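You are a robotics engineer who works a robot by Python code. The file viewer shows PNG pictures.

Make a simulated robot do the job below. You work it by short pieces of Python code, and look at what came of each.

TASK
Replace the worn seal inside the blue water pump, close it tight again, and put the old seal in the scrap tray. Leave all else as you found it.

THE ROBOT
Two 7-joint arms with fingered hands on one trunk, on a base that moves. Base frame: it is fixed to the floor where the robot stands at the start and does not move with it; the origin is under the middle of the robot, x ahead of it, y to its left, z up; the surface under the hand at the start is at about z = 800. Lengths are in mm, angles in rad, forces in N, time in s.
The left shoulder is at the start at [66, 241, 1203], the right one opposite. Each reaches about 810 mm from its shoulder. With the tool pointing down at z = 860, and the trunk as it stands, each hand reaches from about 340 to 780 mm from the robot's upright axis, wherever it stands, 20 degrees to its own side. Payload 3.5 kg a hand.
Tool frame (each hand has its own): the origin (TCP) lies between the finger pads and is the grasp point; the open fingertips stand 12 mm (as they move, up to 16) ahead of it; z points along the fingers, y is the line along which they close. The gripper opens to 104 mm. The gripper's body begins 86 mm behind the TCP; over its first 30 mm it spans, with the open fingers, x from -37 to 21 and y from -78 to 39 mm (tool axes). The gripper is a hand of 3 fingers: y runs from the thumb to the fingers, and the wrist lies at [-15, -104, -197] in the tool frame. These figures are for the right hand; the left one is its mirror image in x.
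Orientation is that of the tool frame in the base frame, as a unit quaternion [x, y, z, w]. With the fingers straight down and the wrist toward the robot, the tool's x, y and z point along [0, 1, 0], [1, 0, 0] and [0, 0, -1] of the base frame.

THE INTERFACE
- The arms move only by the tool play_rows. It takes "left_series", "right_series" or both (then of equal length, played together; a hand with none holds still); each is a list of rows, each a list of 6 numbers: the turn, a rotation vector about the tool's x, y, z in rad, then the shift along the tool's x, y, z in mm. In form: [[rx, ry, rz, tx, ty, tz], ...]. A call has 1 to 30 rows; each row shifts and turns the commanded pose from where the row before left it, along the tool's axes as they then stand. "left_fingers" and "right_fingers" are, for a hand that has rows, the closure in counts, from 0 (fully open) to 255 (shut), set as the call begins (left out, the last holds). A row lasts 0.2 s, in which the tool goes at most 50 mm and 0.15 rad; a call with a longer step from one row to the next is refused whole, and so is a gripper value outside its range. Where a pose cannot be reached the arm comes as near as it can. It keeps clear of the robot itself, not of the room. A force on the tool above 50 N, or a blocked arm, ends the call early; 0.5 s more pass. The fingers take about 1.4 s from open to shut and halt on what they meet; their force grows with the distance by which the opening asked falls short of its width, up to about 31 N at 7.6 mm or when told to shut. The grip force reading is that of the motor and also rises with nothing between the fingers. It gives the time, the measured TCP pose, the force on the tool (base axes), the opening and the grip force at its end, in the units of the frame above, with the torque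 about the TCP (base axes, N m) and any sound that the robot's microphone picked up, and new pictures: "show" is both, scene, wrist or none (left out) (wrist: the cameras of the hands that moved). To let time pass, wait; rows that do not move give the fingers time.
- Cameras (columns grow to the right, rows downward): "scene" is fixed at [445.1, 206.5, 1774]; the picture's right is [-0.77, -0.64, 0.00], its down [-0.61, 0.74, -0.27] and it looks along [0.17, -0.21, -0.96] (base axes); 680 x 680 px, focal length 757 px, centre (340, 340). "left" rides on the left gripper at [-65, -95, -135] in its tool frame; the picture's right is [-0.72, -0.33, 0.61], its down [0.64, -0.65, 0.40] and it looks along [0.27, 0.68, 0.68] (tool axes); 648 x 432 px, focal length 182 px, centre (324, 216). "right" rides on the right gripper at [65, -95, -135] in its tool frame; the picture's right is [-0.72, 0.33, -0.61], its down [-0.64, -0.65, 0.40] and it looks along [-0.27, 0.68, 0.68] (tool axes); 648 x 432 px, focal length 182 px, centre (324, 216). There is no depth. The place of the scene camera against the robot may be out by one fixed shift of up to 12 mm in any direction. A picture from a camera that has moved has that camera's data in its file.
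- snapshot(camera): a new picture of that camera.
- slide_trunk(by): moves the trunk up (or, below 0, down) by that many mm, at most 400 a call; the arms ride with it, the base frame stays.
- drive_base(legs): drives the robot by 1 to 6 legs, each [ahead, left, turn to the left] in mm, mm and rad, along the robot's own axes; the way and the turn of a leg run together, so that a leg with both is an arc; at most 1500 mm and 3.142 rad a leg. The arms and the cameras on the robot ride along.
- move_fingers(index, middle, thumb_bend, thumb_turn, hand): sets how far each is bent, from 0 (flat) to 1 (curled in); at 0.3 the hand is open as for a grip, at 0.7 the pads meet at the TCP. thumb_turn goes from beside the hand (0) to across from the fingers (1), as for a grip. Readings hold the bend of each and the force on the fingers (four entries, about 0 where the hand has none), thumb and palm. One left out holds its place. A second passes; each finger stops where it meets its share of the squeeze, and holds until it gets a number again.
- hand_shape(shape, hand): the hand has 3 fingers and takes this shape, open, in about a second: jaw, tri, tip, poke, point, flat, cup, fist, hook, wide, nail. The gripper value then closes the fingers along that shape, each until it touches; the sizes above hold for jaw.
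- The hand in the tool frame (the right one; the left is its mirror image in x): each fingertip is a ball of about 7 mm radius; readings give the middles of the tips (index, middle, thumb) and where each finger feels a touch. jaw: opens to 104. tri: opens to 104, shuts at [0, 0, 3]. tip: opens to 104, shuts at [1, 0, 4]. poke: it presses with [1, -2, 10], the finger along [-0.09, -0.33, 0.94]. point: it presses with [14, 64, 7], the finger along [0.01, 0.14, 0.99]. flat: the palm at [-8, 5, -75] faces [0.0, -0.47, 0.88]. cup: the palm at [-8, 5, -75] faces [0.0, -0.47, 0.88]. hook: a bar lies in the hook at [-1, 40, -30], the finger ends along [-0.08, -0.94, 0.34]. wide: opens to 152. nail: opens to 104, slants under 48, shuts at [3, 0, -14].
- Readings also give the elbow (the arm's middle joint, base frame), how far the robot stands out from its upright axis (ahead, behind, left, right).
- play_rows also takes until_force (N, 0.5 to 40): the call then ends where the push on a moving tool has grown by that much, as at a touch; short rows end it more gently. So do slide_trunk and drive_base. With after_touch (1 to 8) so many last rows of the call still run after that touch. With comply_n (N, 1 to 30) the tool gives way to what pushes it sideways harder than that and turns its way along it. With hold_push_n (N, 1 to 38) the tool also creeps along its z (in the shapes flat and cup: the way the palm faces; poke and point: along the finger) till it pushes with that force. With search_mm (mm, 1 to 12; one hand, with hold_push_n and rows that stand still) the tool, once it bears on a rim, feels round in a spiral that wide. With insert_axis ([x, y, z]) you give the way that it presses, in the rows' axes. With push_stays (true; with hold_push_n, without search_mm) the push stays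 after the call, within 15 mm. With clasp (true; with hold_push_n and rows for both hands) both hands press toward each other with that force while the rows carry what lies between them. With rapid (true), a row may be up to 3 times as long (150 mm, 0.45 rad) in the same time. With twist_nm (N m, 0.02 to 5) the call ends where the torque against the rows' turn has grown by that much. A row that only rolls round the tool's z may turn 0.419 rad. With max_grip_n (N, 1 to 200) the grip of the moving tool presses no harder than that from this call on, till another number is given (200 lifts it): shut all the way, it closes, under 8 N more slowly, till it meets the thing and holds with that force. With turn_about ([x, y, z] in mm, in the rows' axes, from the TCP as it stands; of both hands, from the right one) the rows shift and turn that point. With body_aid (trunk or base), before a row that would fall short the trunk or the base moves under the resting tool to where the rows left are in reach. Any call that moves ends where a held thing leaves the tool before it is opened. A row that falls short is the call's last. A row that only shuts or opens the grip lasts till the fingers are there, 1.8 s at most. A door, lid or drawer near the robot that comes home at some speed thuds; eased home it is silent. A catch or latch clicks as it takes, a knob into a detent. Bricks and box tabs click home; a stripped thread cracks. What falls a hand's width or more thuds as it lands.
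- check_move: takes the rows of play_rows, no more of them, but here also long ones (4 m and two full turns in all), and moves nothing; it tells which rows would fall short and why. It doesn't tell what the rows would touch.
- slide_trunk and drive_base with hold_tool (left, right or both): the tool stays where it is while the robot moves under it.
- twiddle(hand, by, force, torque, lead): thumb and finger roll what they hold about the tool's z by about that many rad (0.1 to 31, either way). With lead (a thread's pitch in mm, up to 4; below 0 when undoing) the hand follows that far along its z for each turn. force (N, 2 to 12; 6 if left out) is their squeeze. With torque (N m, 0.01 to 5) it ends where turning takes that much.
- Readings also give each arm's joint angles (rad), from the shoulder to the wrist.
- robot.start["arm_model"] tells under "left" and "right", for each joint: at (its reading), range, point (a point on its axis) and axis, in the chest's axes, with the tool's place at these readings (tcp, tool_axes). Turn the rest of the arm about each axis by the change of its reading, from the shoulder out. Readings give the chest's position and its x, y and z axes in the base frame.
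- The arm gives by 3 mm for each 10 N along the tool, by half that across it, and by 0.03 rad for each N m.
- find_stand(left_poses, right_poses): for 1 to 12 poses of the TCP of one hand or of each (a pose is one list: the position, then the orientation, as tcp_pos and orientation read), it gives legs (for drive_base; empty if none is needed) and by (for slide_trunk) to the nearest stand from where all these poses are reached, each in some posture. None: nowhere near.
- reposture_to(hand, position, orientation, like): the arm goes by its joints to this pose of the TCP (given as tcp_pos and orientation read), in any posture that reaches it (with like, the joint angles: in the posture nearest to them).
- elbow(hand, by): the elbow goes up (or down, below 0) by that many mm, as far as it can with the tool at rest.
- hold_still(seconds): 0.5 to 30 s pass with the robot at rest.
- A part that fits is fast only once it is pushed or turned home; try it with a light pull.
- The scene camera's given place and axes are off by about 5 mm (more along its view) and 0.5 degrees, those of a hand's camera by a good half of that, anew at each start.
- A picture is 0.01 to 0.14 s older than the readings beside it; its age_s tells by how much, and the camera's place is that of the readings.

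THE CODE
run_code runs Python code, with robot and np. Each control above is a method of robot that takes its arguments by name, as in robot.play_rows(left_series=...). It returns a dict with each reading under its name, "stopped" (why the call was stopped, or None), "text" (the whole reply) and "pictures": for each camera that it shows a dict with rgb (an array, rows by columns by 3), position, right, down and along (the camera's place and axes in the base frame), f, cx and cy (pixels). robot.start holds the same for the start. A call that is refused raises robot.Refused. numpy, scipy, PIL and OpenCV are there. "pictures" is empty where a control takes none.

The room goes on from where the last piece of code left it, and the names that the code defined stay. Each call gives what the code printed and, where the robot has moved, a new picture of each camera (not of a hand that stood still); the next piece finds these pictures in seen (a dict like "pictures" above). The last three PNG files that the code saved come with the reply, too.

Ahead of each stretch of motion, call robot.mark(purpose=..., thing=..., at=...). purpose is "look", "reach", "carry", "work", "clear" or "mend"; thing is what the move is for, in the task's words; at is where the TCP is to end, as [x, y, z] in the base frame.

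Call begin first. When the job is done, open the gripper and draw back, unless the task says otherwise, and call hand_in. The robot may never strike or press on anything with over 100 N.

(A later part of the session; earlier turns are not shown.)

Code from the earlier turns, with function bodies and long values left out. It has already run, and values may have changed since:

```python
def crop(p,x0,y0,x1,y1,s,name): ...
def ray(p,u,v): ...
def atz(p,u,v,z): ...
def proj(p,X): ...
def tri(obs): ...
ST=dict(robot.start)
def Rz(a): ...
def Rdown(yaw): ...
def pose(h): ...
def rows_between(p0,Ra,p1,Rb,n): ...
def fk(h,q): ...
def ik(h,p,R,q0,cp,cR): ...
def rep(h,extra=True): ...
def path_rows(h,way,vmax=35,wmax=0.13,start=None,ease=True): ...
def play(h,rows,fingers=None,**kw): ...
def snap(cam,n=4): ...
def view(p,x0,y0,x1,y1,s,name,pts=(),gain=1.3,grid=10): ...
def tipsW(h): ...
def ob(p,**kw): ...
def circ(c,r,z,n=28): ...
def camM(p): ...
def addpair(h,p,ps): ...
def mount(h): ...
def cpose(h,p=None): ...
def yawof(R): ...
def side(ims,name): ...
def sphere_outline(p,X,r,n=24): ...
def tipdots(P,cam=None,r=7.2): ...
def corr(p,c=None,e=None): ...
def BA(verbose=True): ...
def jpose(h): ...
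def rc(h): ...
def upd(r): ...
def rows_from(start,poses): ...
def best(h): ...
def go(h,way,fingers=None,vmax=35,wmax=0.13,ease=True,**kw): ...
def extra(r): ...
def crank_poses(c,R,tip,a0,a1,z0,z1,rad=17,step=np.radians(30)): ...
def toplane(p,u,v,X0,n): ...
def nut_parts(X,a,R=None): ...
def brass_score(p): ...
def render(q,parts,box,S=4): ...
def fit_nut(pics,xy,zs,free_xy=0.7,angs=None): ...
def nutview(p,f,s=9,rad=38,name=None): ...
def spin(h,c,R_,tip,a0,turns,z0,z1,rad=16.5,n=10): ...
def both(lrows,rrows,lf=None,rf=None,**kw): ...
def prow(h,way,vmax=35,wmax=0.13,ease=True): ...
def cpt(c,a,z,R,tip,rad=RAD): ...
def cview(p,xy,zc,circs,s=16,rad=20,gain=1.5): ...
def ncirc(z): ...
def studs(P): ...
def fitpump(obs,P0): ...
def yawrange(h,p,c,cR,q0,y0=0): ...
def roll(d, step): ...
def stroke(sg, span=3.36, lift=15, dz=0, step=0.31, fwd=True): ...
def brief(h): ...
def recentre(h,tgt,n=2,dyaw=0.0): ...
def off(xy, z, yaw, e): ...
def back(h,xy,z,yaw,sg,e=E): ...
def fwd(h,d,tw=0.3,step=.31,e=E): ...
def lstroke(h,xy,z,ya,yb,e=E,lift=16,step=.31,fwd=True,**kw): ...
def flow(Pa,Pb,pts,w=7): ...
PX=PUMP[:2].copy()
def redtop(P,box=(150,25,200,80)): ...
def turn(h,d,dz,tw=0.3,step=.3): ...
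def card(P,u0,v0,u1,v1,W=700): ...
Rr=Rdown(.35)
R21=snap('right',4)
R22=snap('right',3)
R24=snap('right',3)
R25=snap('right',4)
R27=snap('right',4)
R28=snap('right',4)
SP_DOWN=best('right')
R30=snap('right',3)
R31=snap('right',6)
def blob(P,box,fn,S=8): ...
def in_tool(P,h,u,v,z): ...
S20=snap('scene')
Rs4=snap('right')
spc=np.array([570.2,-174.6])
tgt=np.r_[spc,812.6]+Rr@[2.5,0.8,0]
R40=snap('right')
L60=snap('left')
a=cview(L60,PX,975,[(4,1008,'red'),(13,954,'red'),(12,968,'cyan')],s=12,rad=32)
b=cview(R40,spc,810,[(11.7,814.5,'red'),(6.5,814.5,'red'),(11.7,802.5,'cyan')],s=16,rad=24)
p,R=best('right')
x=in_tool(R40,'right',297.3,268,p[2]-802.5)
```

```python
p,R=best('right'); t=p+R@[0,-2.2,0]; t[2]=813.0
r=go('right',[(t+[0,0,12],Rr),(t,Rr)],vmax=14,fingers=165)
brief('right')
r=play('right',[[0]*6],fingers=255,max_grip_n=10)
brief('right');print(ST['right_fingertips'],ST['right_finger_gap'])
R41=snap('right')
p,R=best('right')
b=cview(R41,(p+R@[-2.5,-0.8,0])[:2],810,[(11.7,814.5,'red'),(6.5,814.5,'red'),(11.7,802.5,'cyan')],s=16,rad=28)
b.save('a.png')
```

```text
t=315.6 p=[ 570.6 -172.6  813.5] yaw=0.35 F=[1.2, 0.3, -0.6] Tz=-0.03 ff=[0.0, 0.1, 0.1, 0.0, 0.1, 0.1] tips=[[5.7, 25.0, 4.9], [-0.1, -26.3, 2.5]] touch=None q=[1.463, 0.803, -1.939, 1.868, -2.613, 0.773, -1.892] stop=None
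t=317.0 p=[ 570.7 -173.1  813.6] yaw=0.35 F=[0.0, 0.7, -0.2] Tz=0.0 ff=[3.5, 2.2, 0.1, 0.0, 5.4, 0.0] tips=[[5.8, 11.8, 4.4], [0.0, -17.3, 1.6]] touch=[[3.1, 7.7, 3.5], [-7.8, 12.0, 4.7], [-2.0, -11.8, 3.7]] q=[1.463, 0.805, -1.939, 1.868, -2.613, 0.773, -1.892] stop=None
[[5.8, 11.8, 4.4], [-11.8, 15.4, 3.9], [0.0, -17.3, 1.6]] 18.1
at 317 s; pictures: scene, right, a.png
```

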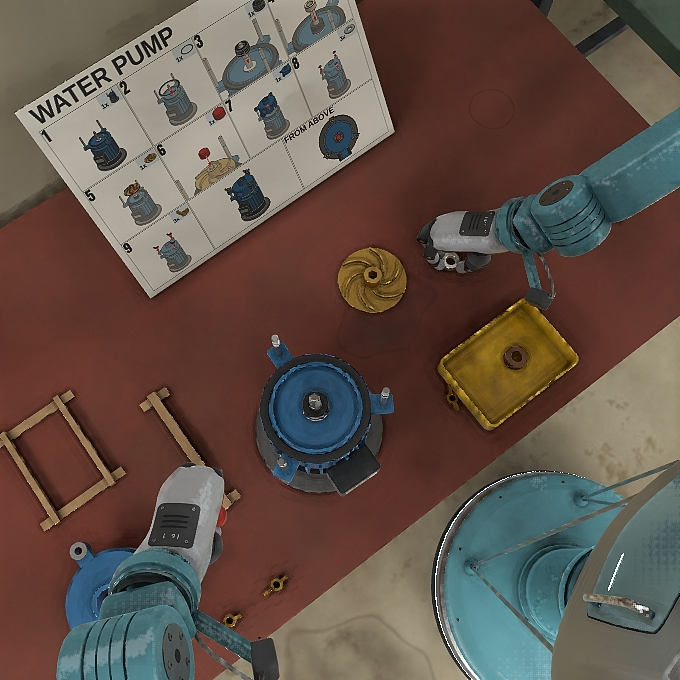

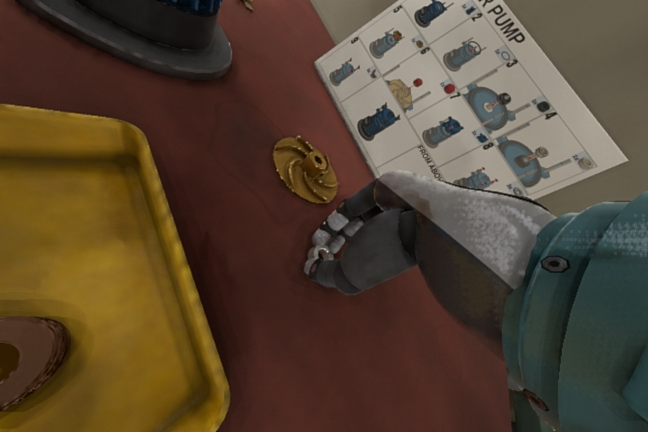

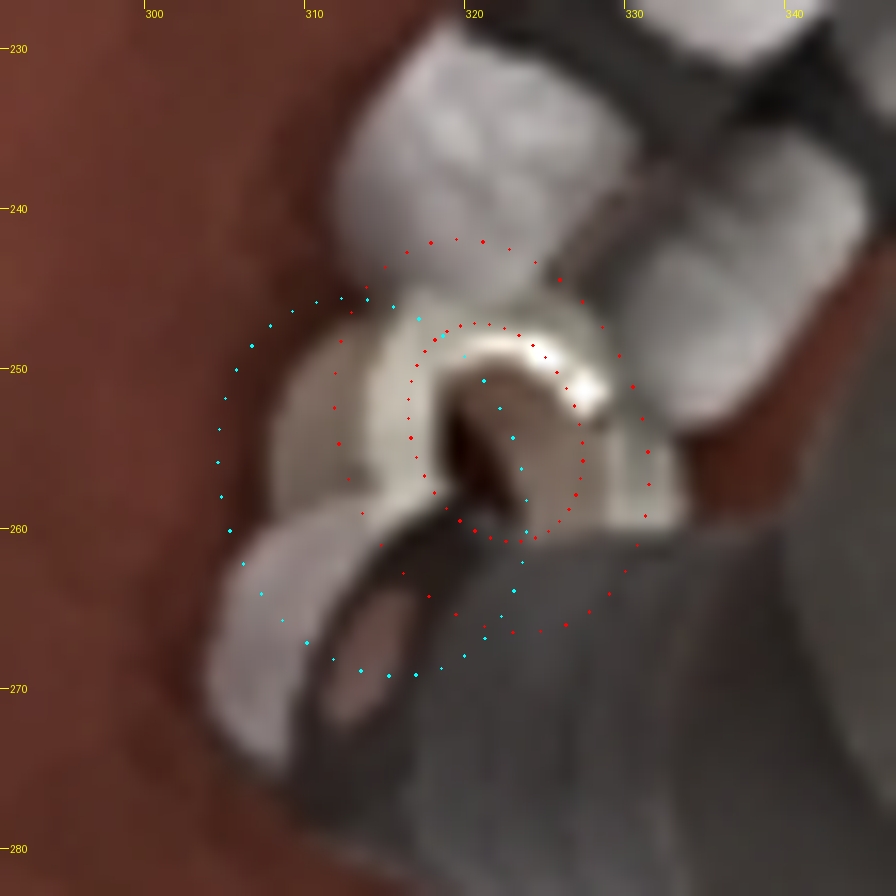

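```python
print(in_tool(R41,'right',323.8,256.3,-1))
so=np.array([-5.0,-1.0,0]); SH=np.array([561.3,114.2])
t=np.r_[SH,1022]-Rr@so
robot.mark(purpose='carry',thing='spacer',at=[t[0],t[1],979])
p,R=best('right')
r=go('right',[(p+[0,0,40],Rr),([568,-140,980],Rr),([565,-40,1052],Rr),([t[0],t[1]-15,1052],Rr),(t+[0,0,15],Rr),(t,Rr)],vmax=40)
brief('right');print(ST['right_fingertips'])
L61=snap('left');R42=snap('right')
p,R=best('right')
a=cview(L61,PX,1012,[(4,1008,'red'),(10.7,p[2]+1,'cyan'),(10.7,p[2]-11,'lime')],s=14,rad=27)
b=cview(R42,PX,1012,[(4,1008,'red'),(10.7,p[2]+1,'cyan'),(10.7,p[2]-11,'lime')],s=14,rad=27)
side([a,b],'a.png')
```

```text
[-4.6 -2.3 -1. ]
t=319.0 p=[ 564.8 -104.2 1006.1] yaw=0.35 F=[-0.2, 0.2, -0.7] Tz=0.01 ff=[0.1, 0.0, 0.1, 0.0, 0.0, 0.1] tips=[[6.1, 5.7, 5.1], [0.1, -9.6, 3.0]] touch=None q=[1.885, 0.707, -1.792, 2.059, -2.082, 1.1, -1.97] stop=stopped in row 8 (right hand): the held thing left the tool; the commanded pose is now the measured one
    ['heard: thud', 'stopped in row 8 (right hand): the held thing left the tool; the commanded pose is now the measured one']
[[6.1, 5.7, 5.1], [-10.2, 8.5, 4.5], [0.1, -9.6, 3.0]]
at 319 s; pictures: scene, right, a.png
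```

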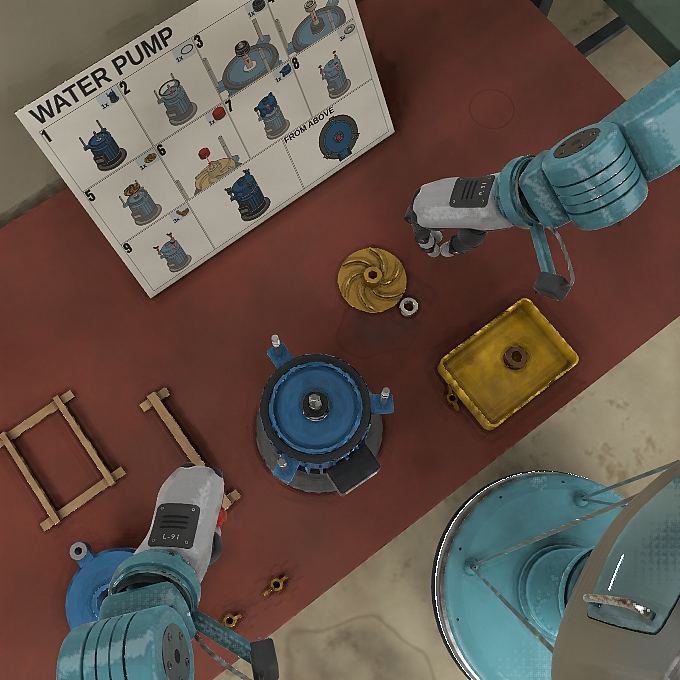

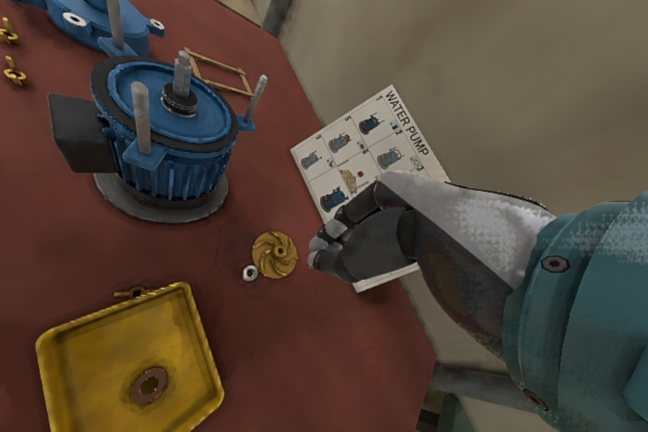

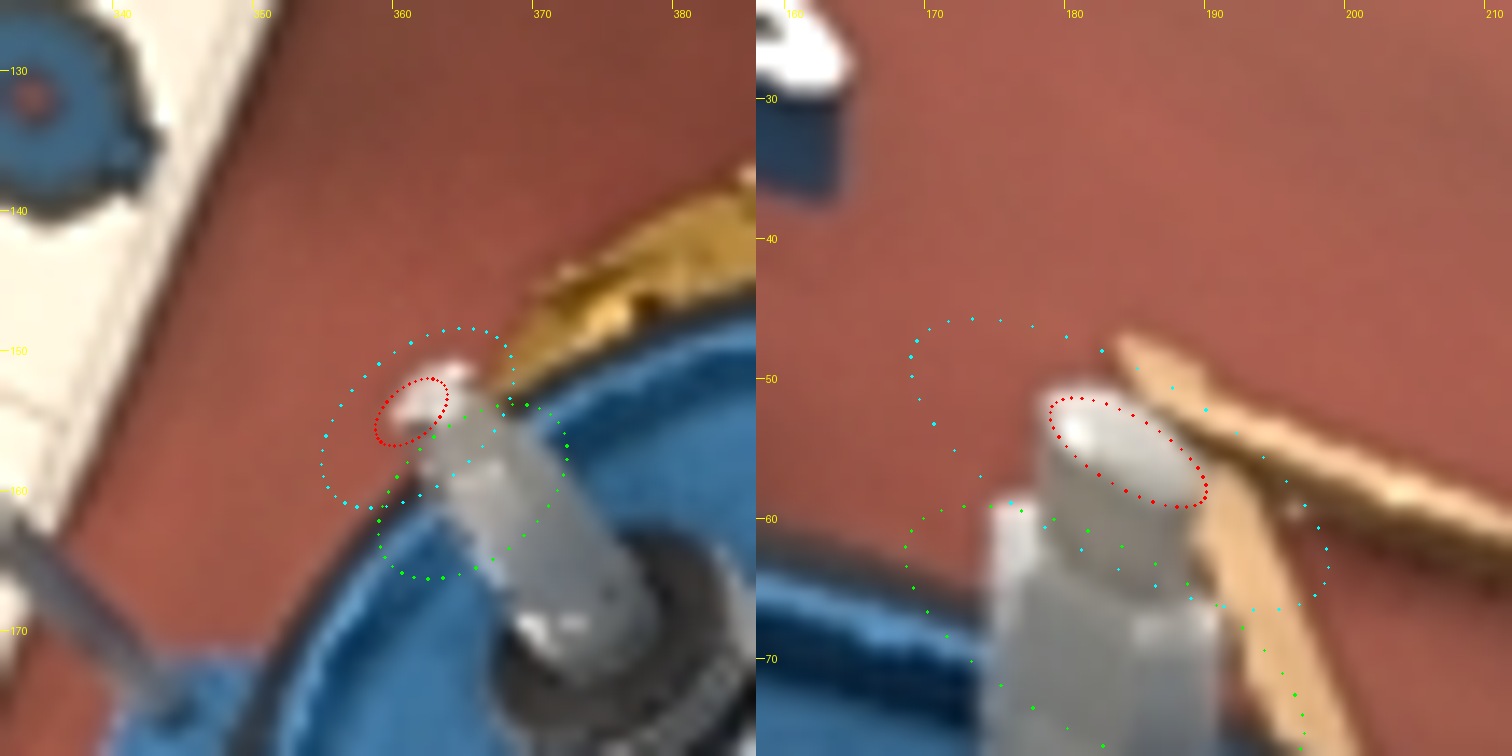

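```python
S21=snap('scene');R43=snap('right')
q=corr(S21)
c=atz(q,408.7,306,814.5);print(c)
a=view(q,335,240,425,325,9,None,gain=1.4)
b=view(corr(S20),335,240,425,325,9,None,gain=1.4)
side([a,b],'a.png')
view(corr(R43),232,225,305,290,12,'b.png',gain=1.4)
view(corr(R41),455,85,600,205,8,'c.png',gain=1.3)
```

```text
[575.2 -87.7 814.5]
at 319 s; pictures: a.png, b.png, c.png
```

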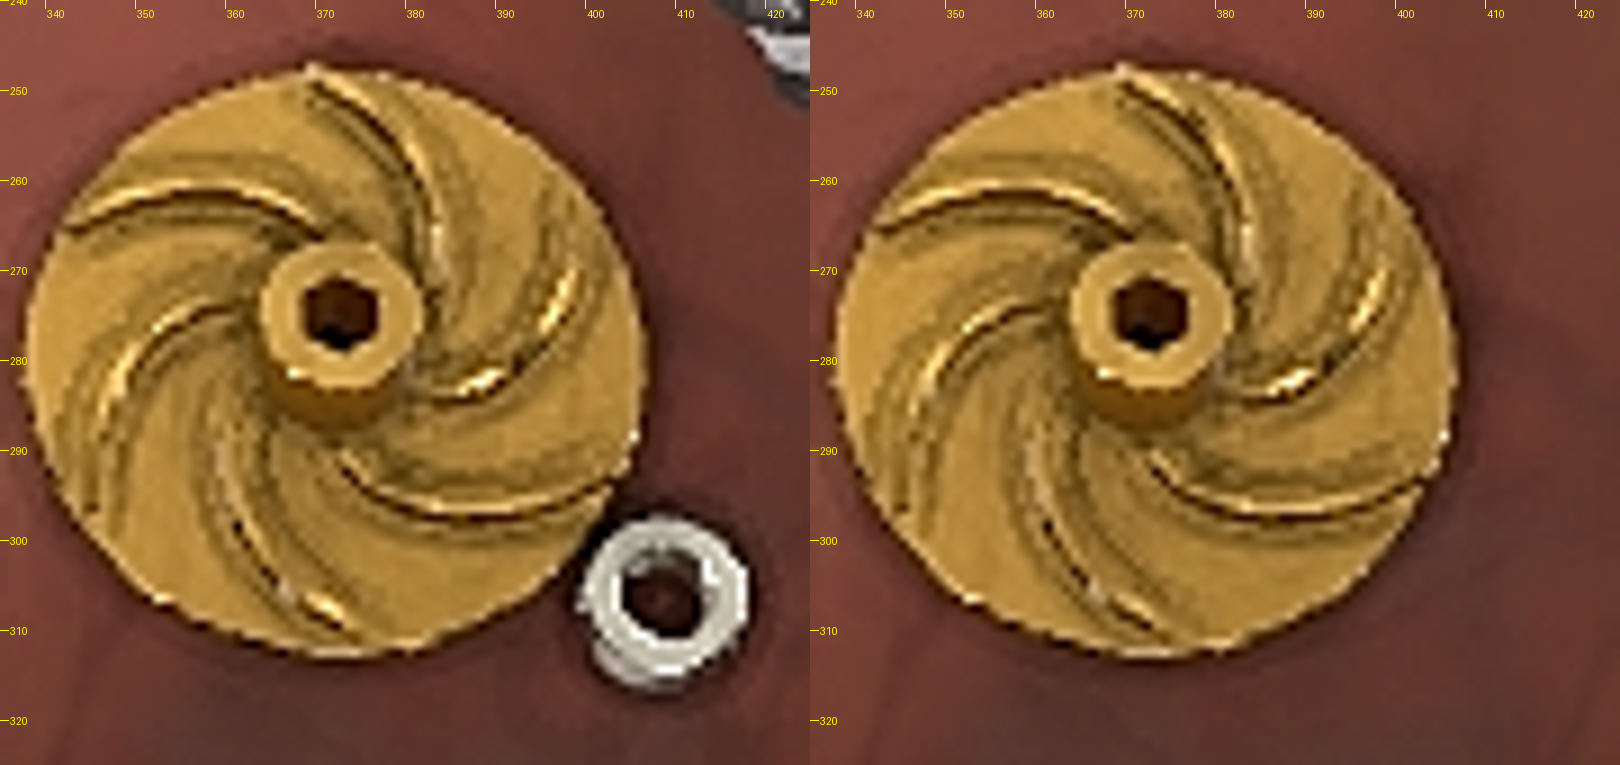

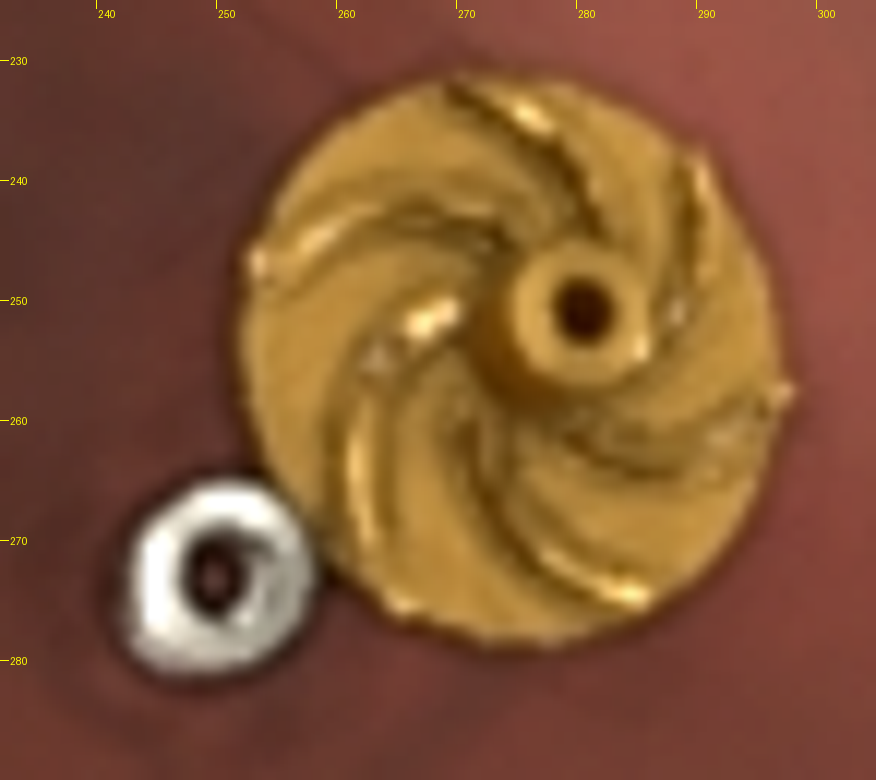

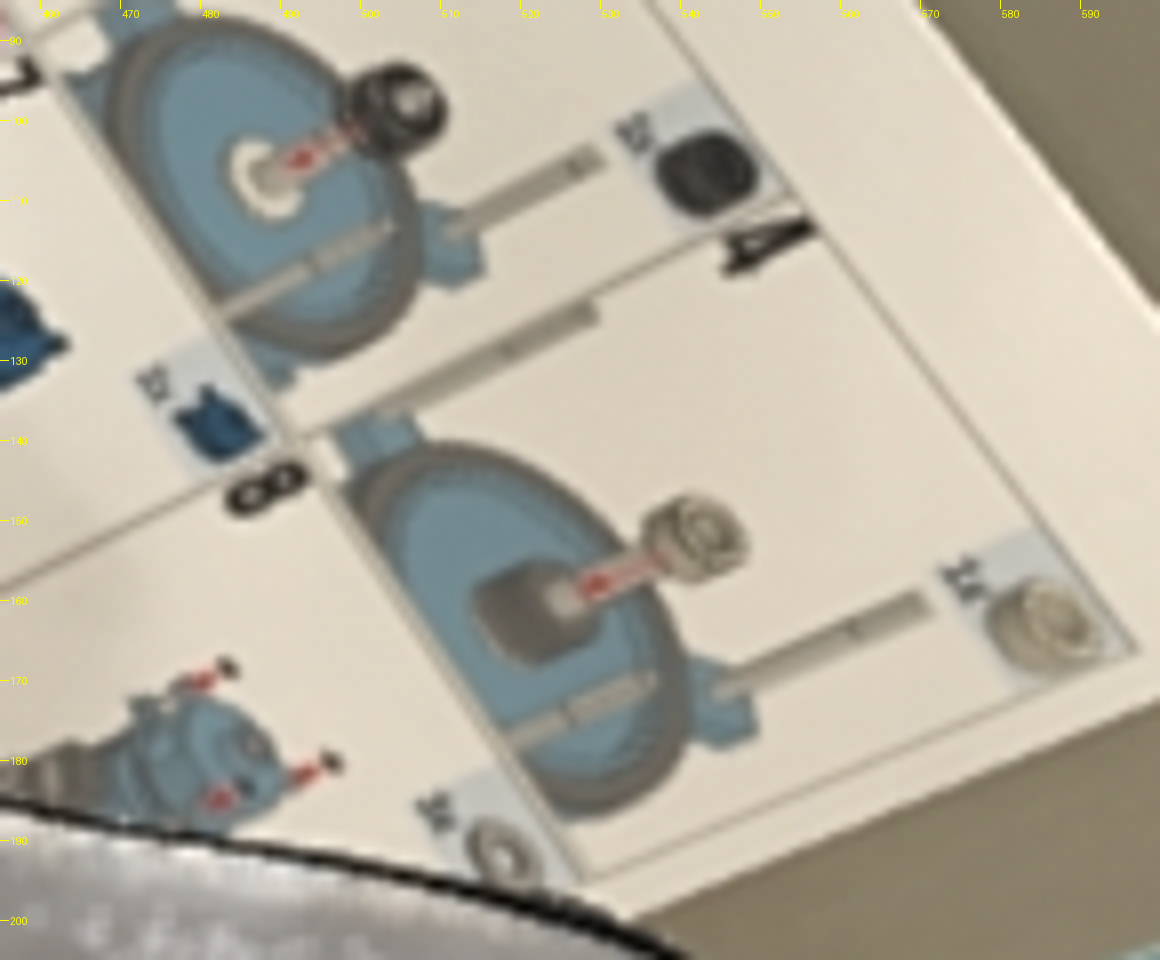

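```python
import re
names=sorted([k for k in globals() if re.fullmatch(r'R\d+',k) and isinstance(globals()[k],dict)],key=lambda s:int(s[1:]))
for k in names:
    P=globals()[k]
    if 'pose' in P: print(k,P['pose'][0],round(yawof(P['pose'][1]),2),P['tips'].tolist())
```

```text
R0 [ 473.6  -52.9 1180.7] -0.0 [[6.1, 58.7, 3.0], [-11.0, 59.4, 3.8], [-0.3, -59.7, 1.7]]
R1 [ 473.6  -52.7 1180.2] -0.0 [[6.2, 58.4, 2.9], [-11.0, 59.8, 3.7], [-0.7, -59.6, 1.2]]
R2 [ 471.9  -52.4 1179.5] -0.0 [[6.2, 58.4, 2.9], [-11.0, 59.8, 3.7], [-0.7, -59.6, 1.2]]
R3 [ 473.7  -53.6 1180.1] -0.0 [[6.2, 58.4, 2.9], [-11.0, 59.8, 3.7], [-0.7, -59.6, 1.2]]
R4 [ 515.1   58.3 1045.5] 0.4 [[1.9, 9.5, 1.4], [-8.6, -4.0, -47.8], [0.3, -10.8, 2.2]]
R5 [ 514.4   56.5 1015.1] 0.4 [[2.0, 16.9, 3.9], [-8.3, -3.9, -46.6], [0.0, -17.7, 3.1]]
R6 [ 513.7   56.5 1014.8] 1.13 [[0.5, 17.0, 4.0], [-8.3, -3.9, -46.6], [0.3, -18.7, 3.3]]
R7 [ 491.5   58.6 1018.4] 0.4 [[-0.5, 42.8, 4.7], [-8.3, -3.9, -46.6], [-0.8, -35.9, 3.8]]
R8 [ 482.3   40.7 1018.3] 0.36 [[-1.0, 26.3, 2.6], [-8.3, -3.9, -46.6], [-0.8, -35.9, 3.8]]
R9 [ 485.6   64.5 1016.8] 0.41 [[1.3, 37.2, 4.0], [-8.3, -3.9, -46.6], [-0.8, -35.9, 3.8]]
R10 [ 485.6   64.5 1016.8] 0.41 [[1.3, 37.2, 4.0], [-8.3, -3.9, -46.6], [-0.8, -35.9, 3.8]]
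R11 [ 517.4 -223.  1030.7] 0.3 [[-0.9, 34.8, 4.0], [-8.3, -3.9, -46.6], [-0.8, -35.9, 3.8]]
R12 [ 515.7 -222.4 1029.3] 0.29 [[-0.9, 34.8, 4.0], [-8.3, -3.9, -46.6], [-0.8, -35.9, 3.8]]
R13 [ 515.8 -222.3 1029.5] 0.29 [[-0.9, 34.8, 4.0], [-8.3, -3.9, -46.6], [-0.8, -35.9, 3.8]]
R14 [ 515.6 -222.4 1029.3] 0.29 [[-0.9, 34.8, 4.0], [-8.3, -3.9, -46.6], [-0.8, -35.9, 3.8]]
R15 [ 516.6 -223.4 1029.2] 0.29 [[-0.9, 34.8, 4.0], [-8.3, -3.9, -46.6], [-0.8, -35.9, 3.8]]
R16 [ 514.9 -224.2 1027.9] 0.29 [[-0.9, 34.8, 4.0], [-8.3, -3.9, -46.6], [-0.8, -35.9, 3.8]]
R17 [ 561.7  113.9 1048.7] 0.35 [[-0.7, 29.0, 4.6], [-8.3, -3.9, -46.6], [0.5, -29.1, 1.9]]
R18 [ 562.1  112.3 1008.7] 0.35 [[0.0, 23.1, 4.4], [-8.3, -3.9, -46.6], [-0.5, -25.3, 3.0]]
R19 [ 560.4  114.8 1010. ] 0.72 [[-0.4, 21.9, 3.8], [-8.3, -3.9, -46.6], [0.8, -21.1, 3.0]]
R20 [561.3 112.8 998.5] 0.36 [[0.2, 26.2, 4.3], [-8.3, -3.9, -46.6], [0.3, -27.8, 2.7]]
R21 [561.7 112.7 998.3] 0.36 [[-0.2, 15.9, 4.7], [-8.5, -4.1, -55.6], [-0.8, -17.1, 2.3]]
R22 [ 561.7  112.  1019.1] 0.36 [[-0.5, 16.7, 3.5], [-8.2, -3.0, -58.2], [-0.8, -17.1, 2.3]]
R23 [637.1 -89.9 850.4] 0.36 [[0.8, 16.0, 4.1], [-8.7, -1.9, -59.2], [0.8, -17.9, 2.8]]
R24 [638.3 -90.  822.1] 0.36 [[0.8, 16.0, 4.1], [-8.7, -1.9, -59.2], [0.8, -17.9, 2.8]]
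R25 [638.3 -90.1 822. ] 0.36 [[-0.4, 26.3, 4.3], [-8.9, -3.2, -46.0], [0.4, -26.9, 2.7]]
R26 [ 561.   113.2 1024.4] 0.35 [[-0.4, 26.3, 4.3], [-8.9, -3.2, -46.0], [0.4, -26.9, 2.7]]
R27 [562.4 112.3 978.5] 0.35 [[0.2, 16.9, 4.8], [-8.9, -3.2, -46.0], [-0.3, -18.2, 4.2]]
R28 [ 560.8  113.6 1016.9] 0.35 [[-0.1, 14.6, 4.3], [-8.1, -3.6, -54.5], [-0.4, -20.6, 2.6]]
R29 [ 571.9 -176.2  821. ] 0.35 [[-0.1, 14.6, 4.3], [-8.1, -3.4, -54.0], [-0.1, -19.3, 3.2]]
R30 [ 571.3 -174.4  811.2] 0.36 [[-0.1, 14.6, 4.3], [-8.1, -3.4, -54.0], [-1.1, -18.5, 2.7]]
R31 [ 571.4 -174.4  811. ] 0.36 [[-0.1, 26.0, 3.7], [-7.9, -4.0, -46.5], [-0.5, -26.6, 3.1]]
R32 [562.  115.4 965.5] 0.35 [[7.3, 31.6, 4.1], [-11.7, 31.1, 4.5], [0.5, -30.5, 3.6]]
R33 [562.  115.5 965.8] 0.35 [[6.2, 14.8, 4.0], [-11.0, 15.8, 3.6], [-0.4, -18.3, 2.7]]
R34 [561.5 114.3 977.6] 0.35 [[7.0, 14.8, 3.9], [-11.0, 15.8, 3.6], [-0.4, -18.3, 2.7]]
R35 [ 420.  -120.5  832.3] 0.1 [[5.7, 14.6, 4.1], [-11.0, 15.8, 3.6], [-0.4, -18.3, 2.7]]
R36 [ 629.4 -353.4  844. ] 0.0 [[5.8, 25.8, 3.8], [-10.6, 26.9, 3.8], [0.1, -28.2, 2.6]]
R37 [ 631.  -351.9  813.7] -0.0 [[5.3, 16.3, 2.8], [-11.1, 17.0, 4.1], [0.8, -18.5, 2.6]]
R38 [ 561.8  114.3 1024.5] 0.35 [[5.3, 16.3, 2.8], [-11.9, 17.0, 4.1], [0.8, -18.5, 2.6]]
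R39 [ 561.5  117.  1011.6] 0.35 [[4.6, 15.2, 3.2], [-11.4, 16.4, 3.3], [0.0, -17.3, 2.4]]
R40 [ 571.4 -172.3  845. ] 0.36 [[6.1, 29.4, 3.7], [-10.5, 27.9, 4.1], [-0.3, -29.2, 3.1]]
R41 [ 570.8 -172.7  812.8] 0.35 [[5.8, 11.8, 4.4], [-11.8, 15.4, 3.9], [0.0, -17.3, 1.6]]
R42 [ 564.3 -104.8 1006.1] 0.35 [[6.1, 5.7, 5.1], [-10.2, 8.5, 4.5], [0.1, -9.6, 3.0]]
R43 [ 564.3 -104.8 1006.1] 0.35 [[6.1, 5.7, 5.1], [-10.2, 8.5, 4.5], [0.1, -9.6, 3.0]]
at 319 s; pictures: none, as the robot has not moved
```

```python
ims=[view(P,300,228,348,280,8,None,gain=1.2) for P in (R27,R28,R30,R31)]
side(ims,'a.png')
ims=[view(P,300,228,348,280,8,None,gain=1.2) for P in (R21,R22,R24,R25)]
side(ims,'b.png')
for P in (R27,R28,R30,R31):
    t,R=cpose('right',P);q=corr(P,e=np.zeros(6))
    print([np.round(proj(q,t+R@np.array(v)),1).tolist() for v in ([0,0,-1],[0,-1,-1],[1,0,-1],[0,0,-2])])
```

```text
[[321.1, 251.5], [320.7, 252.4], [320.3, 250.9], [321.7, 251.2]]
[[321.1, 251.5], [320.7, 252.4], [320.3, 250.9], [321.7, 251.2]]
[[321.1, 251.5], [320.7, 252.4], [320.3, 250.9], [321.7, 251.2]]
[[321.1, 251.5], [320.7, 252.4], [320.3, 250.9], [321.7, 251.2]]
at 319 s; pictures: a.png, b.png
```

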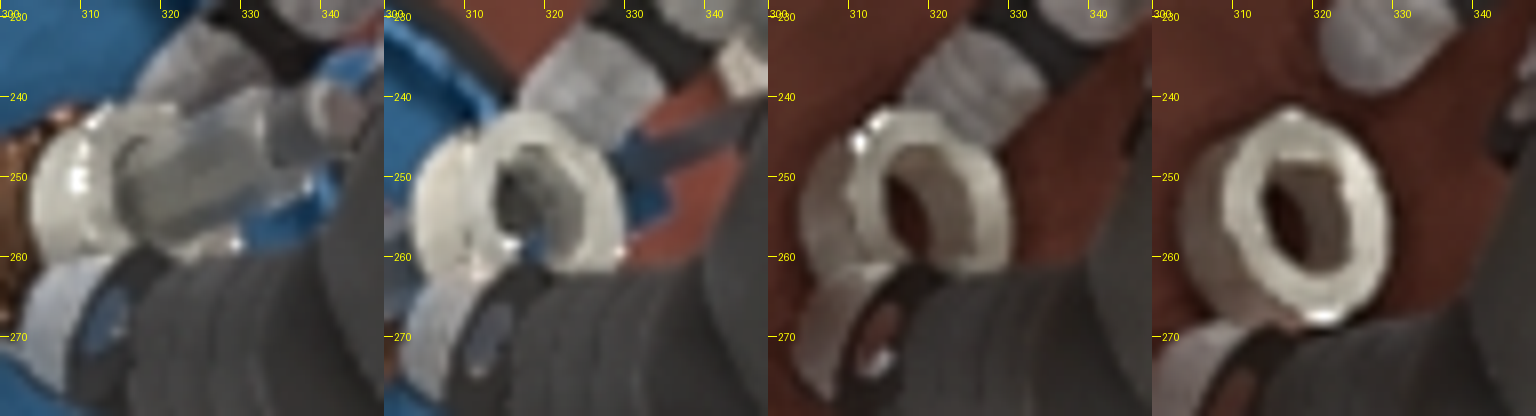

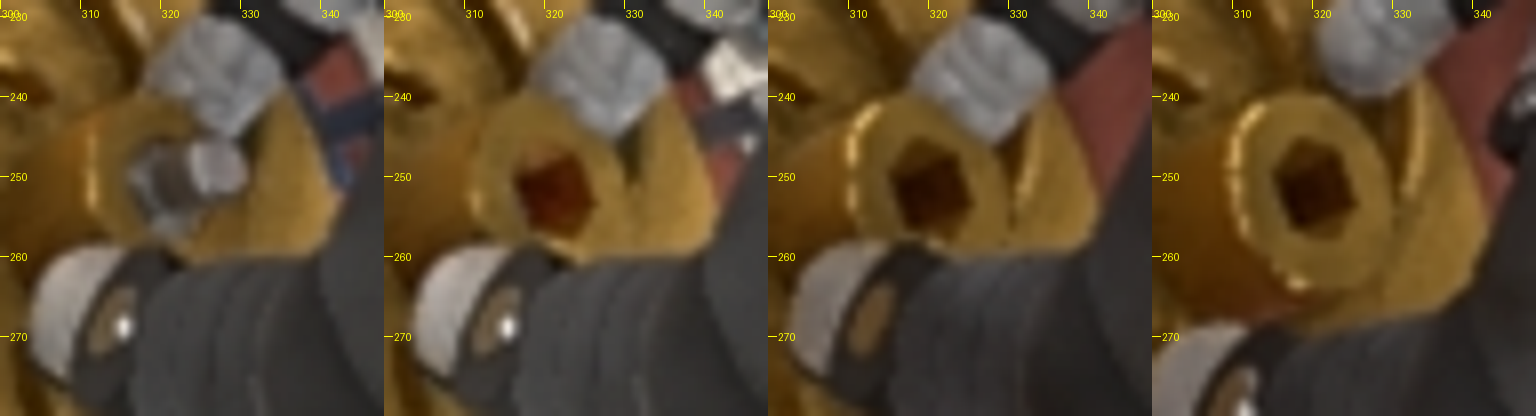

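```python
print(atz(corr(R43),250.6,272.3,814))
spc=np.array([575.5,-89.0]); Ry=Rdown(1.3)
robot.mark(purpose='mend',thing='spacer',at=[*spc,812.8])
way=[([*spc,900],Rdown(1.1)),([*spc,842],Ry)]
rows=prow('right',way,vmax=35)
print(robot.check_move(right_series=rows)['text'])
```

```text
[573.1 -88.  814. ]
right hand would fall short: row 7, 8, 9 (row 7: joint 7 at its end (1 is at the shoulder); short by 26.0 mm and 0.122 rad; another posture of the arm reaches the last pose; with body_aid the robot looks for a place from which the rows are in reach)
right fingertips at the last pose, as now bent (base frame): [[571.0, -85.0, 837.0], [589.0, -86.0, 837.0], [574.0, -98.0, 838.0]]
at 319 s; pictures: scene
```

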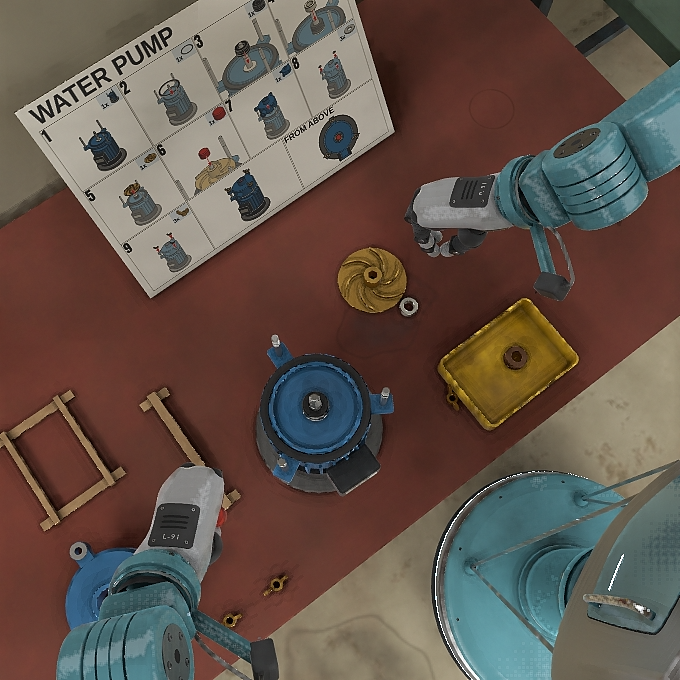

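```python
q=corr(S21)
pts=np.array([atz(q,u,v,806)[:2] for u,v in [(337.8,280),(407,280),(372,247.2),(372,313)]]);print(pts,pts.mean(0),np.linalg.norm(pts-pts.mean(0),axis=1))
ic=pts.mean(0); print('hub',atz(q,372.8,274.8,823))
sc=atz(q,408.7,306,814.5)[:2]
for yaw in (0.8,0.9,1.0,1.1,1.2,-1.1,-1.3):
    Ry=Rdown(yaw)
    rows=prow('right',[([*spc,900],Rdown(yaw*0.9)),([*spc,842],Ry),([*spc,812.5],Ry)],vmax=35)
    t=robot.check_move(right_series=rows)['text'].split('\n')[0][:150]
    tip=sc+np.sign(yaw)*0+23*np.array([np.cos(yaw),np.sin(yaw)])
    print(yaw,round(np.linalg.norm(tip-ic),1),t)
```

```text
[[ 673.9  -57.8]
 [ 601.3 -118.1]
 [ 668.3 -124.9]
 [ 608.3  -51. ]] [637.9 -88. ] [46.9 47.4 47.8 47.4]
hub [638.4 -88.8 823. ]
0.8 49.6 every row is in reach
0.9 51.8 every row is in reach
1.0 54.0 every row is in reach
1.1 56.3 right hand would fall short: row 7, 8 (row 7: joint 7 at its end (1 is at the shoulder); short by 20.0 mm and 0.035 rad; another posture of the arm re
1.2 58.6 right hand would fall short: row 7, 8, 9 (row 7: joint 7 at its end (1 is at the shoulder); short by 22.0 mm and 0.087 rad; another posture of the arm
-1.1 56.0 every row is in reach
-1.3 60.6 every row is in reach
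at 319 s; pictures: scene
```

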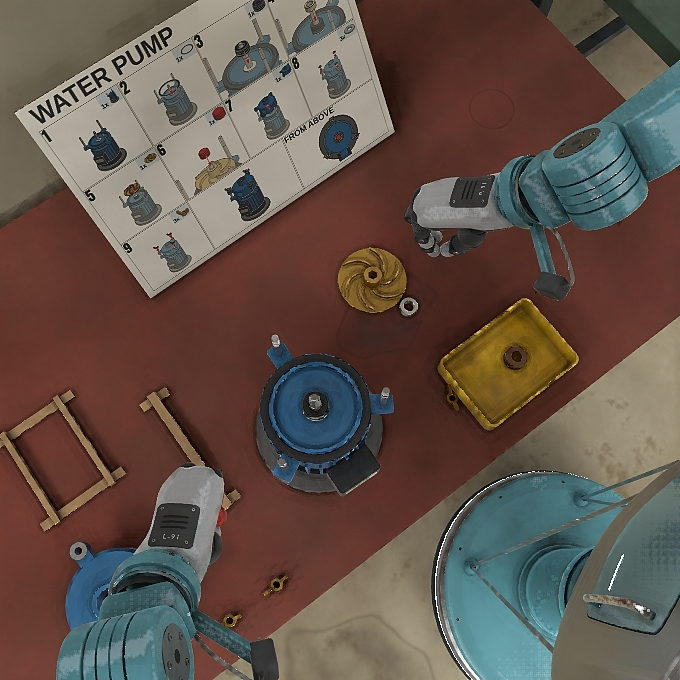

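```python
Ry=Rdown(1.0)
robot.mark(purpose='mend',thing='spacer',at=[*spc,812.8])
upd(robot.hand_shape(shape='tip',hand='right'))
r=go('right',[([*spc,900],Rdown(0.9)),([*spc,836],Ry)],fingers=165,vmax=35)
brief('right')
R44=snap('right');S22=snap('scene')
p,R=best('right')
b=cview(R44,spc,810,[(11.5,814,'red'),(6.5,814,'red'),(11.5,802.5,'cyan')],s=14,rad=30);b.save('a.png')
```

```text
t=322.4 p=[575.9 -89.1 835.9] yaw=1.00 F=[0.0, 0.5, 1.1] Tz=-0.01 ff=[0.1, 0.0, 0.0, 0.0, 0.0, 0.0] tips=[[-0.3, 25.1, 3.6], [0.2, -25.7, 3.5]] touch=None q=[1.587, 0.604, -1.995, 1.648, -1.845, 0.461, -2.944] stop=None
at 322 s; pictures: scene, right, a.png
```

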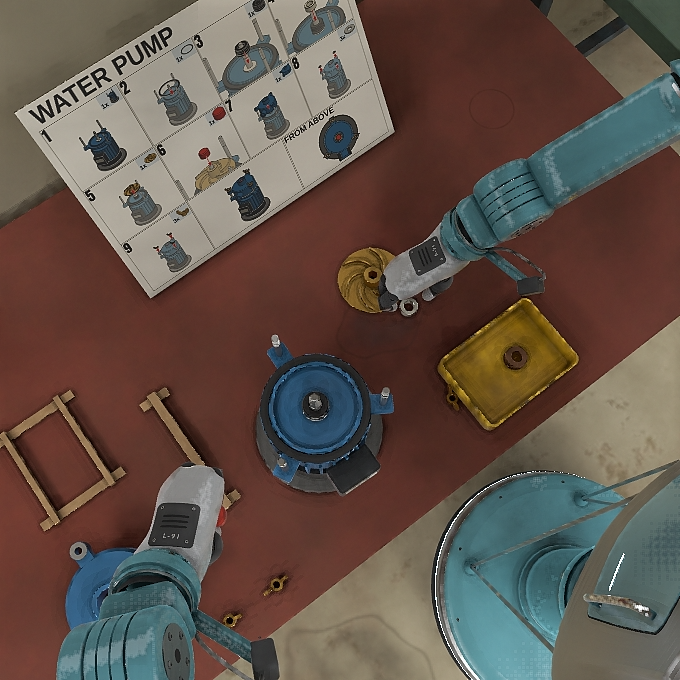

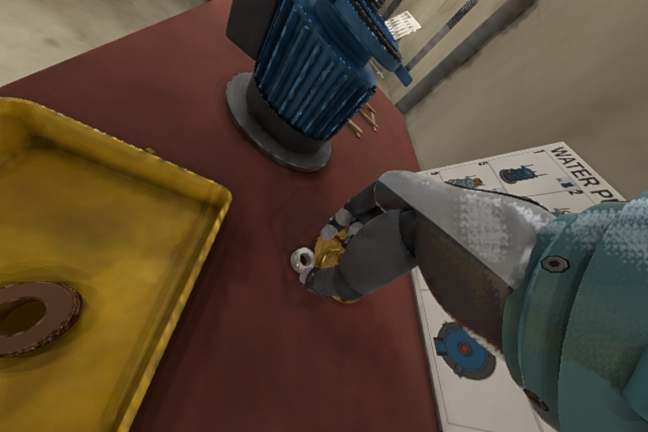

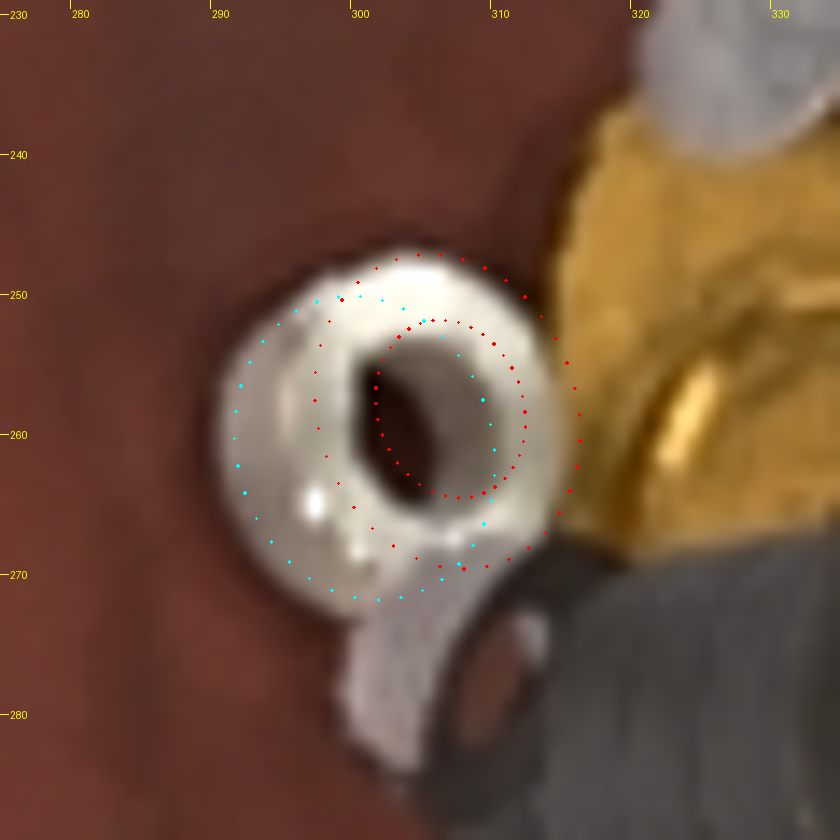

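```python
p,R=best('right')
for zt in (813,814):
    print(zt,in_tool(R44,'right',305.3,259.2,p[2]-zt), 'ref', in_tool(R31,'right',319.4,255,812.3-zt))
```

```text
813 [ 1.1 -2.6 22.9] ref [ 0.  -4.  -0.7]
814 [ 1.6 -3.1 21.9] ref [ 0.5 -4.7 -1.7]
at 322 s; pictures: none, as the robot has not moved
```

```python
p,R=best('right'); t=p+R@[0.8,-1.5,0]; t[2]=812.6
r=go('right',[(t+[0,0,14],Ry),(t,Ry)],vmax=6,fingers=178,until_force=3)
brief('right')
R45=snap('right')
view(R45,300,228,348,280,14,'a.png',gain=1.2)
```

```text
t=324.0 p=[574.3 -91.1 812.8] yaw=1.00 F=[0.8, 0.0, 0.6] Tz=0.0 ff=[0.5, 0.1, 0.0, 0.0, 0.0, 0.1] tips=[[1.3, 23.3, 3.8], [0.2, -23.5, 3.1]] touch=[[4.3, 25.1, 13.1], None, None] q=[1.532, 0.595, -2.0, 1.611, -1.899, 0.417, -2.932] stop=None
at 324 s; pictures: scene, right, a.png
```

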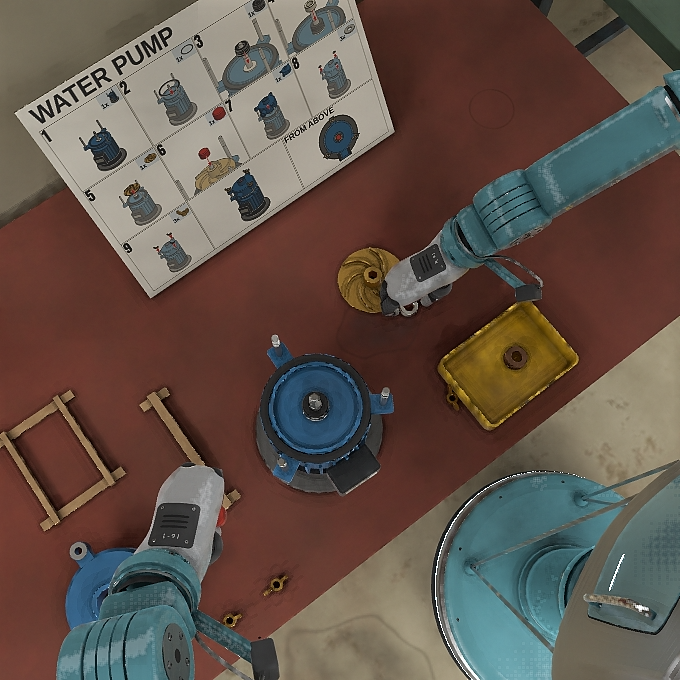

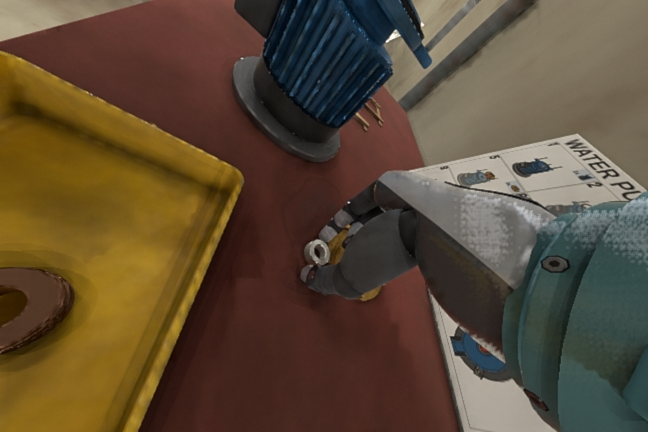

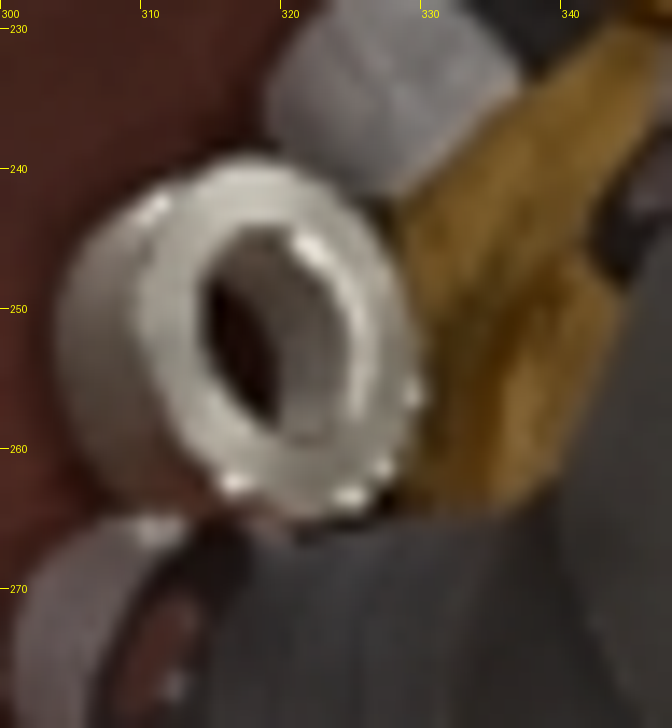

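```python
r=play('right',[[0]*6],fingers=255,max_grip_n=7)
brief('right')
robot.mark(purpose='carry',thing='spacer',at=[562,113.5,981])
p,R=best('right')
r=go('right',[(p+[-1,0,25],Rdown(0.97))],vmax=14)
brief('right')
R46=snap('right')
side([view(P,300,228,348,280,14,None,gain=1.2) for P in (R46,R28)],'a.png')
```

```text
t=325.3 p=[574.3 -91.2 812.7] yaw=1.00 F=[-0.4, -0.6, -0.6] Tz=0.01 ff=[7.0, 0.0, 0.0, 0.0, 6.9, 0.0] tips=[[-0.4, 14.9, 4.5], [-0.3, -18.2, 2.8]] touch=[[-0.7, 11.4, 3.5], None, [1.1, -13.0, 2.8]] q=[1.532, 0.595, -2.0, 1.611, -1.899, 0.419, -2.932] stop=None
t=326.5 p=[573.9 -91.2 837.6] yaw=0.97 F=[0.5, -0.7, 0.3] Tz=0.0 ff=[6.9, 0.0, 0.1, 0.0, 6.9, 0.1] tips=[[-0.4, 14.9, 4.5], [0.1, -17.2, 3.1]] touch=[[-1.2, 11.1, 4.7], None, [1.4, -12.6, 3.5]] q=[1.576, 0.625, -1.977, 1.676, -1.913, 0.473, -2.871] stop=None
at 327 s; pictures: scene, right, a.png
```

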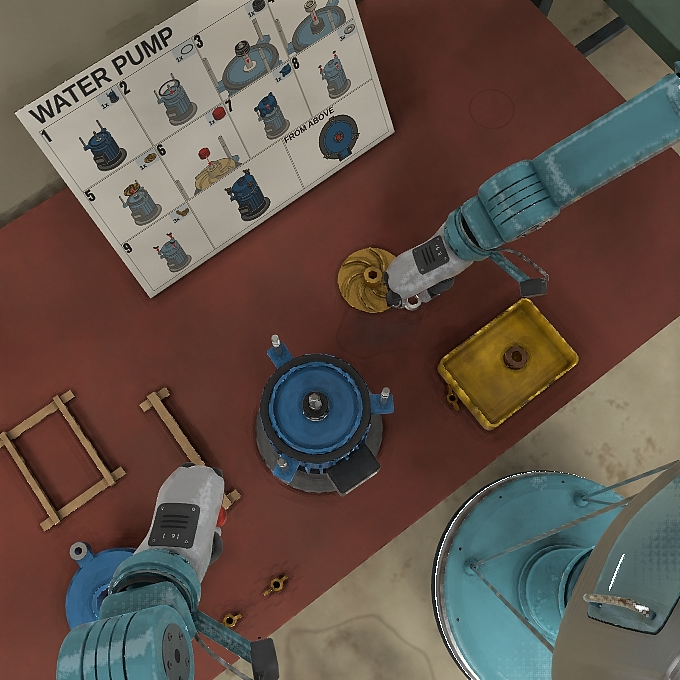

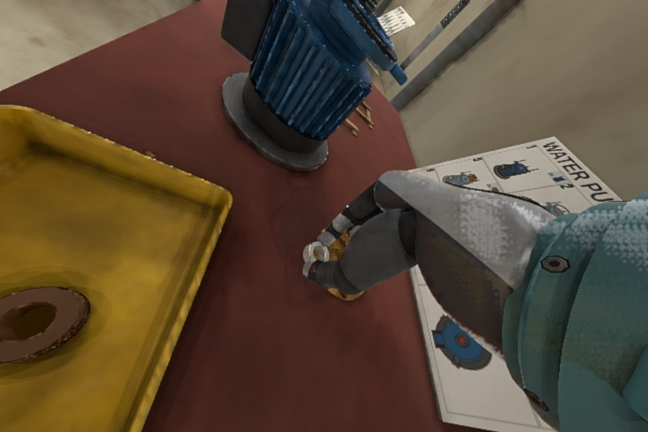

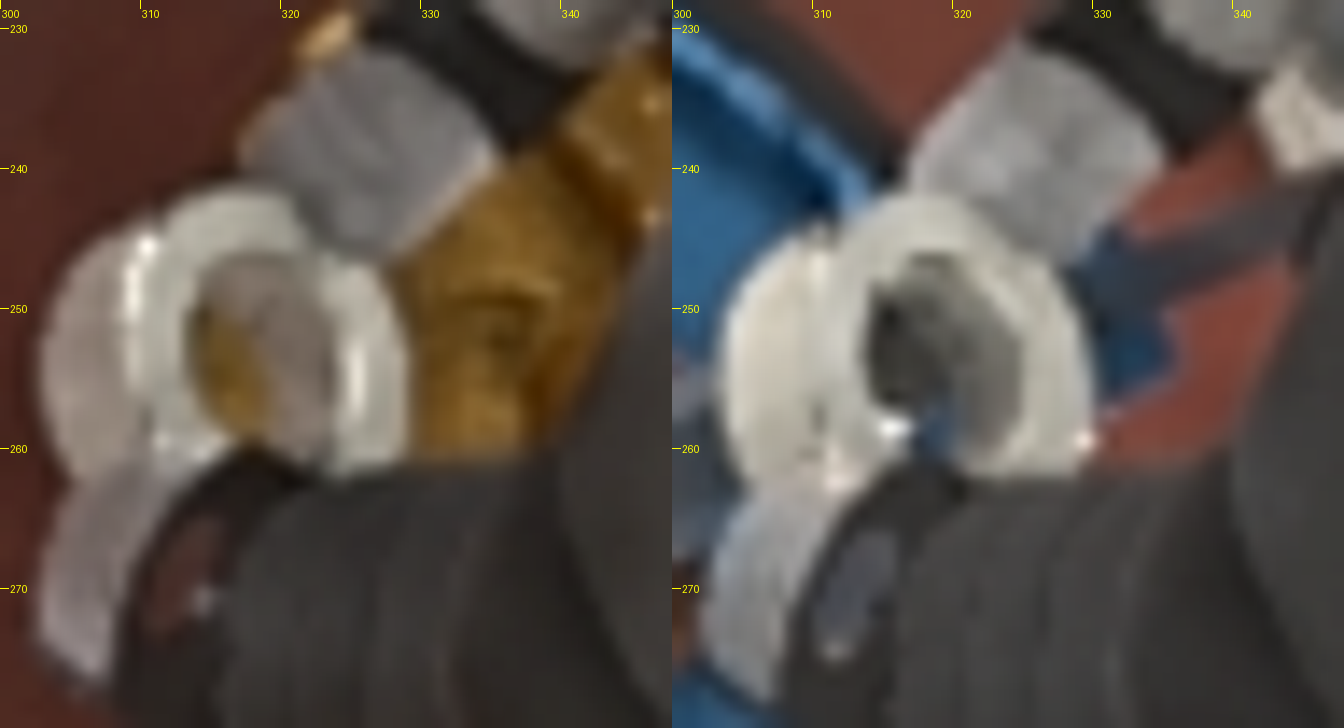

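```python
t=np.array([563.0,113.2,1021])
r=go('right',[([572,-80,930],Rdown(0.8)),([567,-30,1048],Rdown(0.55)),([t[0],t[1]-15,1052],Rr),(t+[0,0,15],Rr),(t,Rr)],vmax=32)
brief('right')
L62=snap('left');R47=snap('right')
p,R=best('right')
a=cview(L62,PX,1012,[(4,1008,'red'),(11,p[2]+1,'cyan'),(11,p[2]-10,'lime')],s=14,rad=27)
b=cview(R47,PX,1012,[(4,1008,'red'),(11,p[2]+1,'cyan'),(11,p[2]-10,'lime')],s=14,rad=27)
side([a,b],'a.png')
```

```text
t=329.9 p=[ 563.3  113.1 1021.2] yaw=0.36 F=[0.4, 0.0, -0.9] Tz=0.02 ff=[6.7, 0.1, 0.1, 0.1, 6.8, 0.1] tips=[[-0.4, 14.9, 4.5], [0.1, -17.2, 3.1]] touch=[[-1.0, 11.2, 4.0], None, [0.5, -13.7, 3.1]] q=[1.913, -0.005, -1.756, 1.566, -1.995, 1.19, -1.782] stop=None
at 330 s; pictures: scene, right, a.png
```

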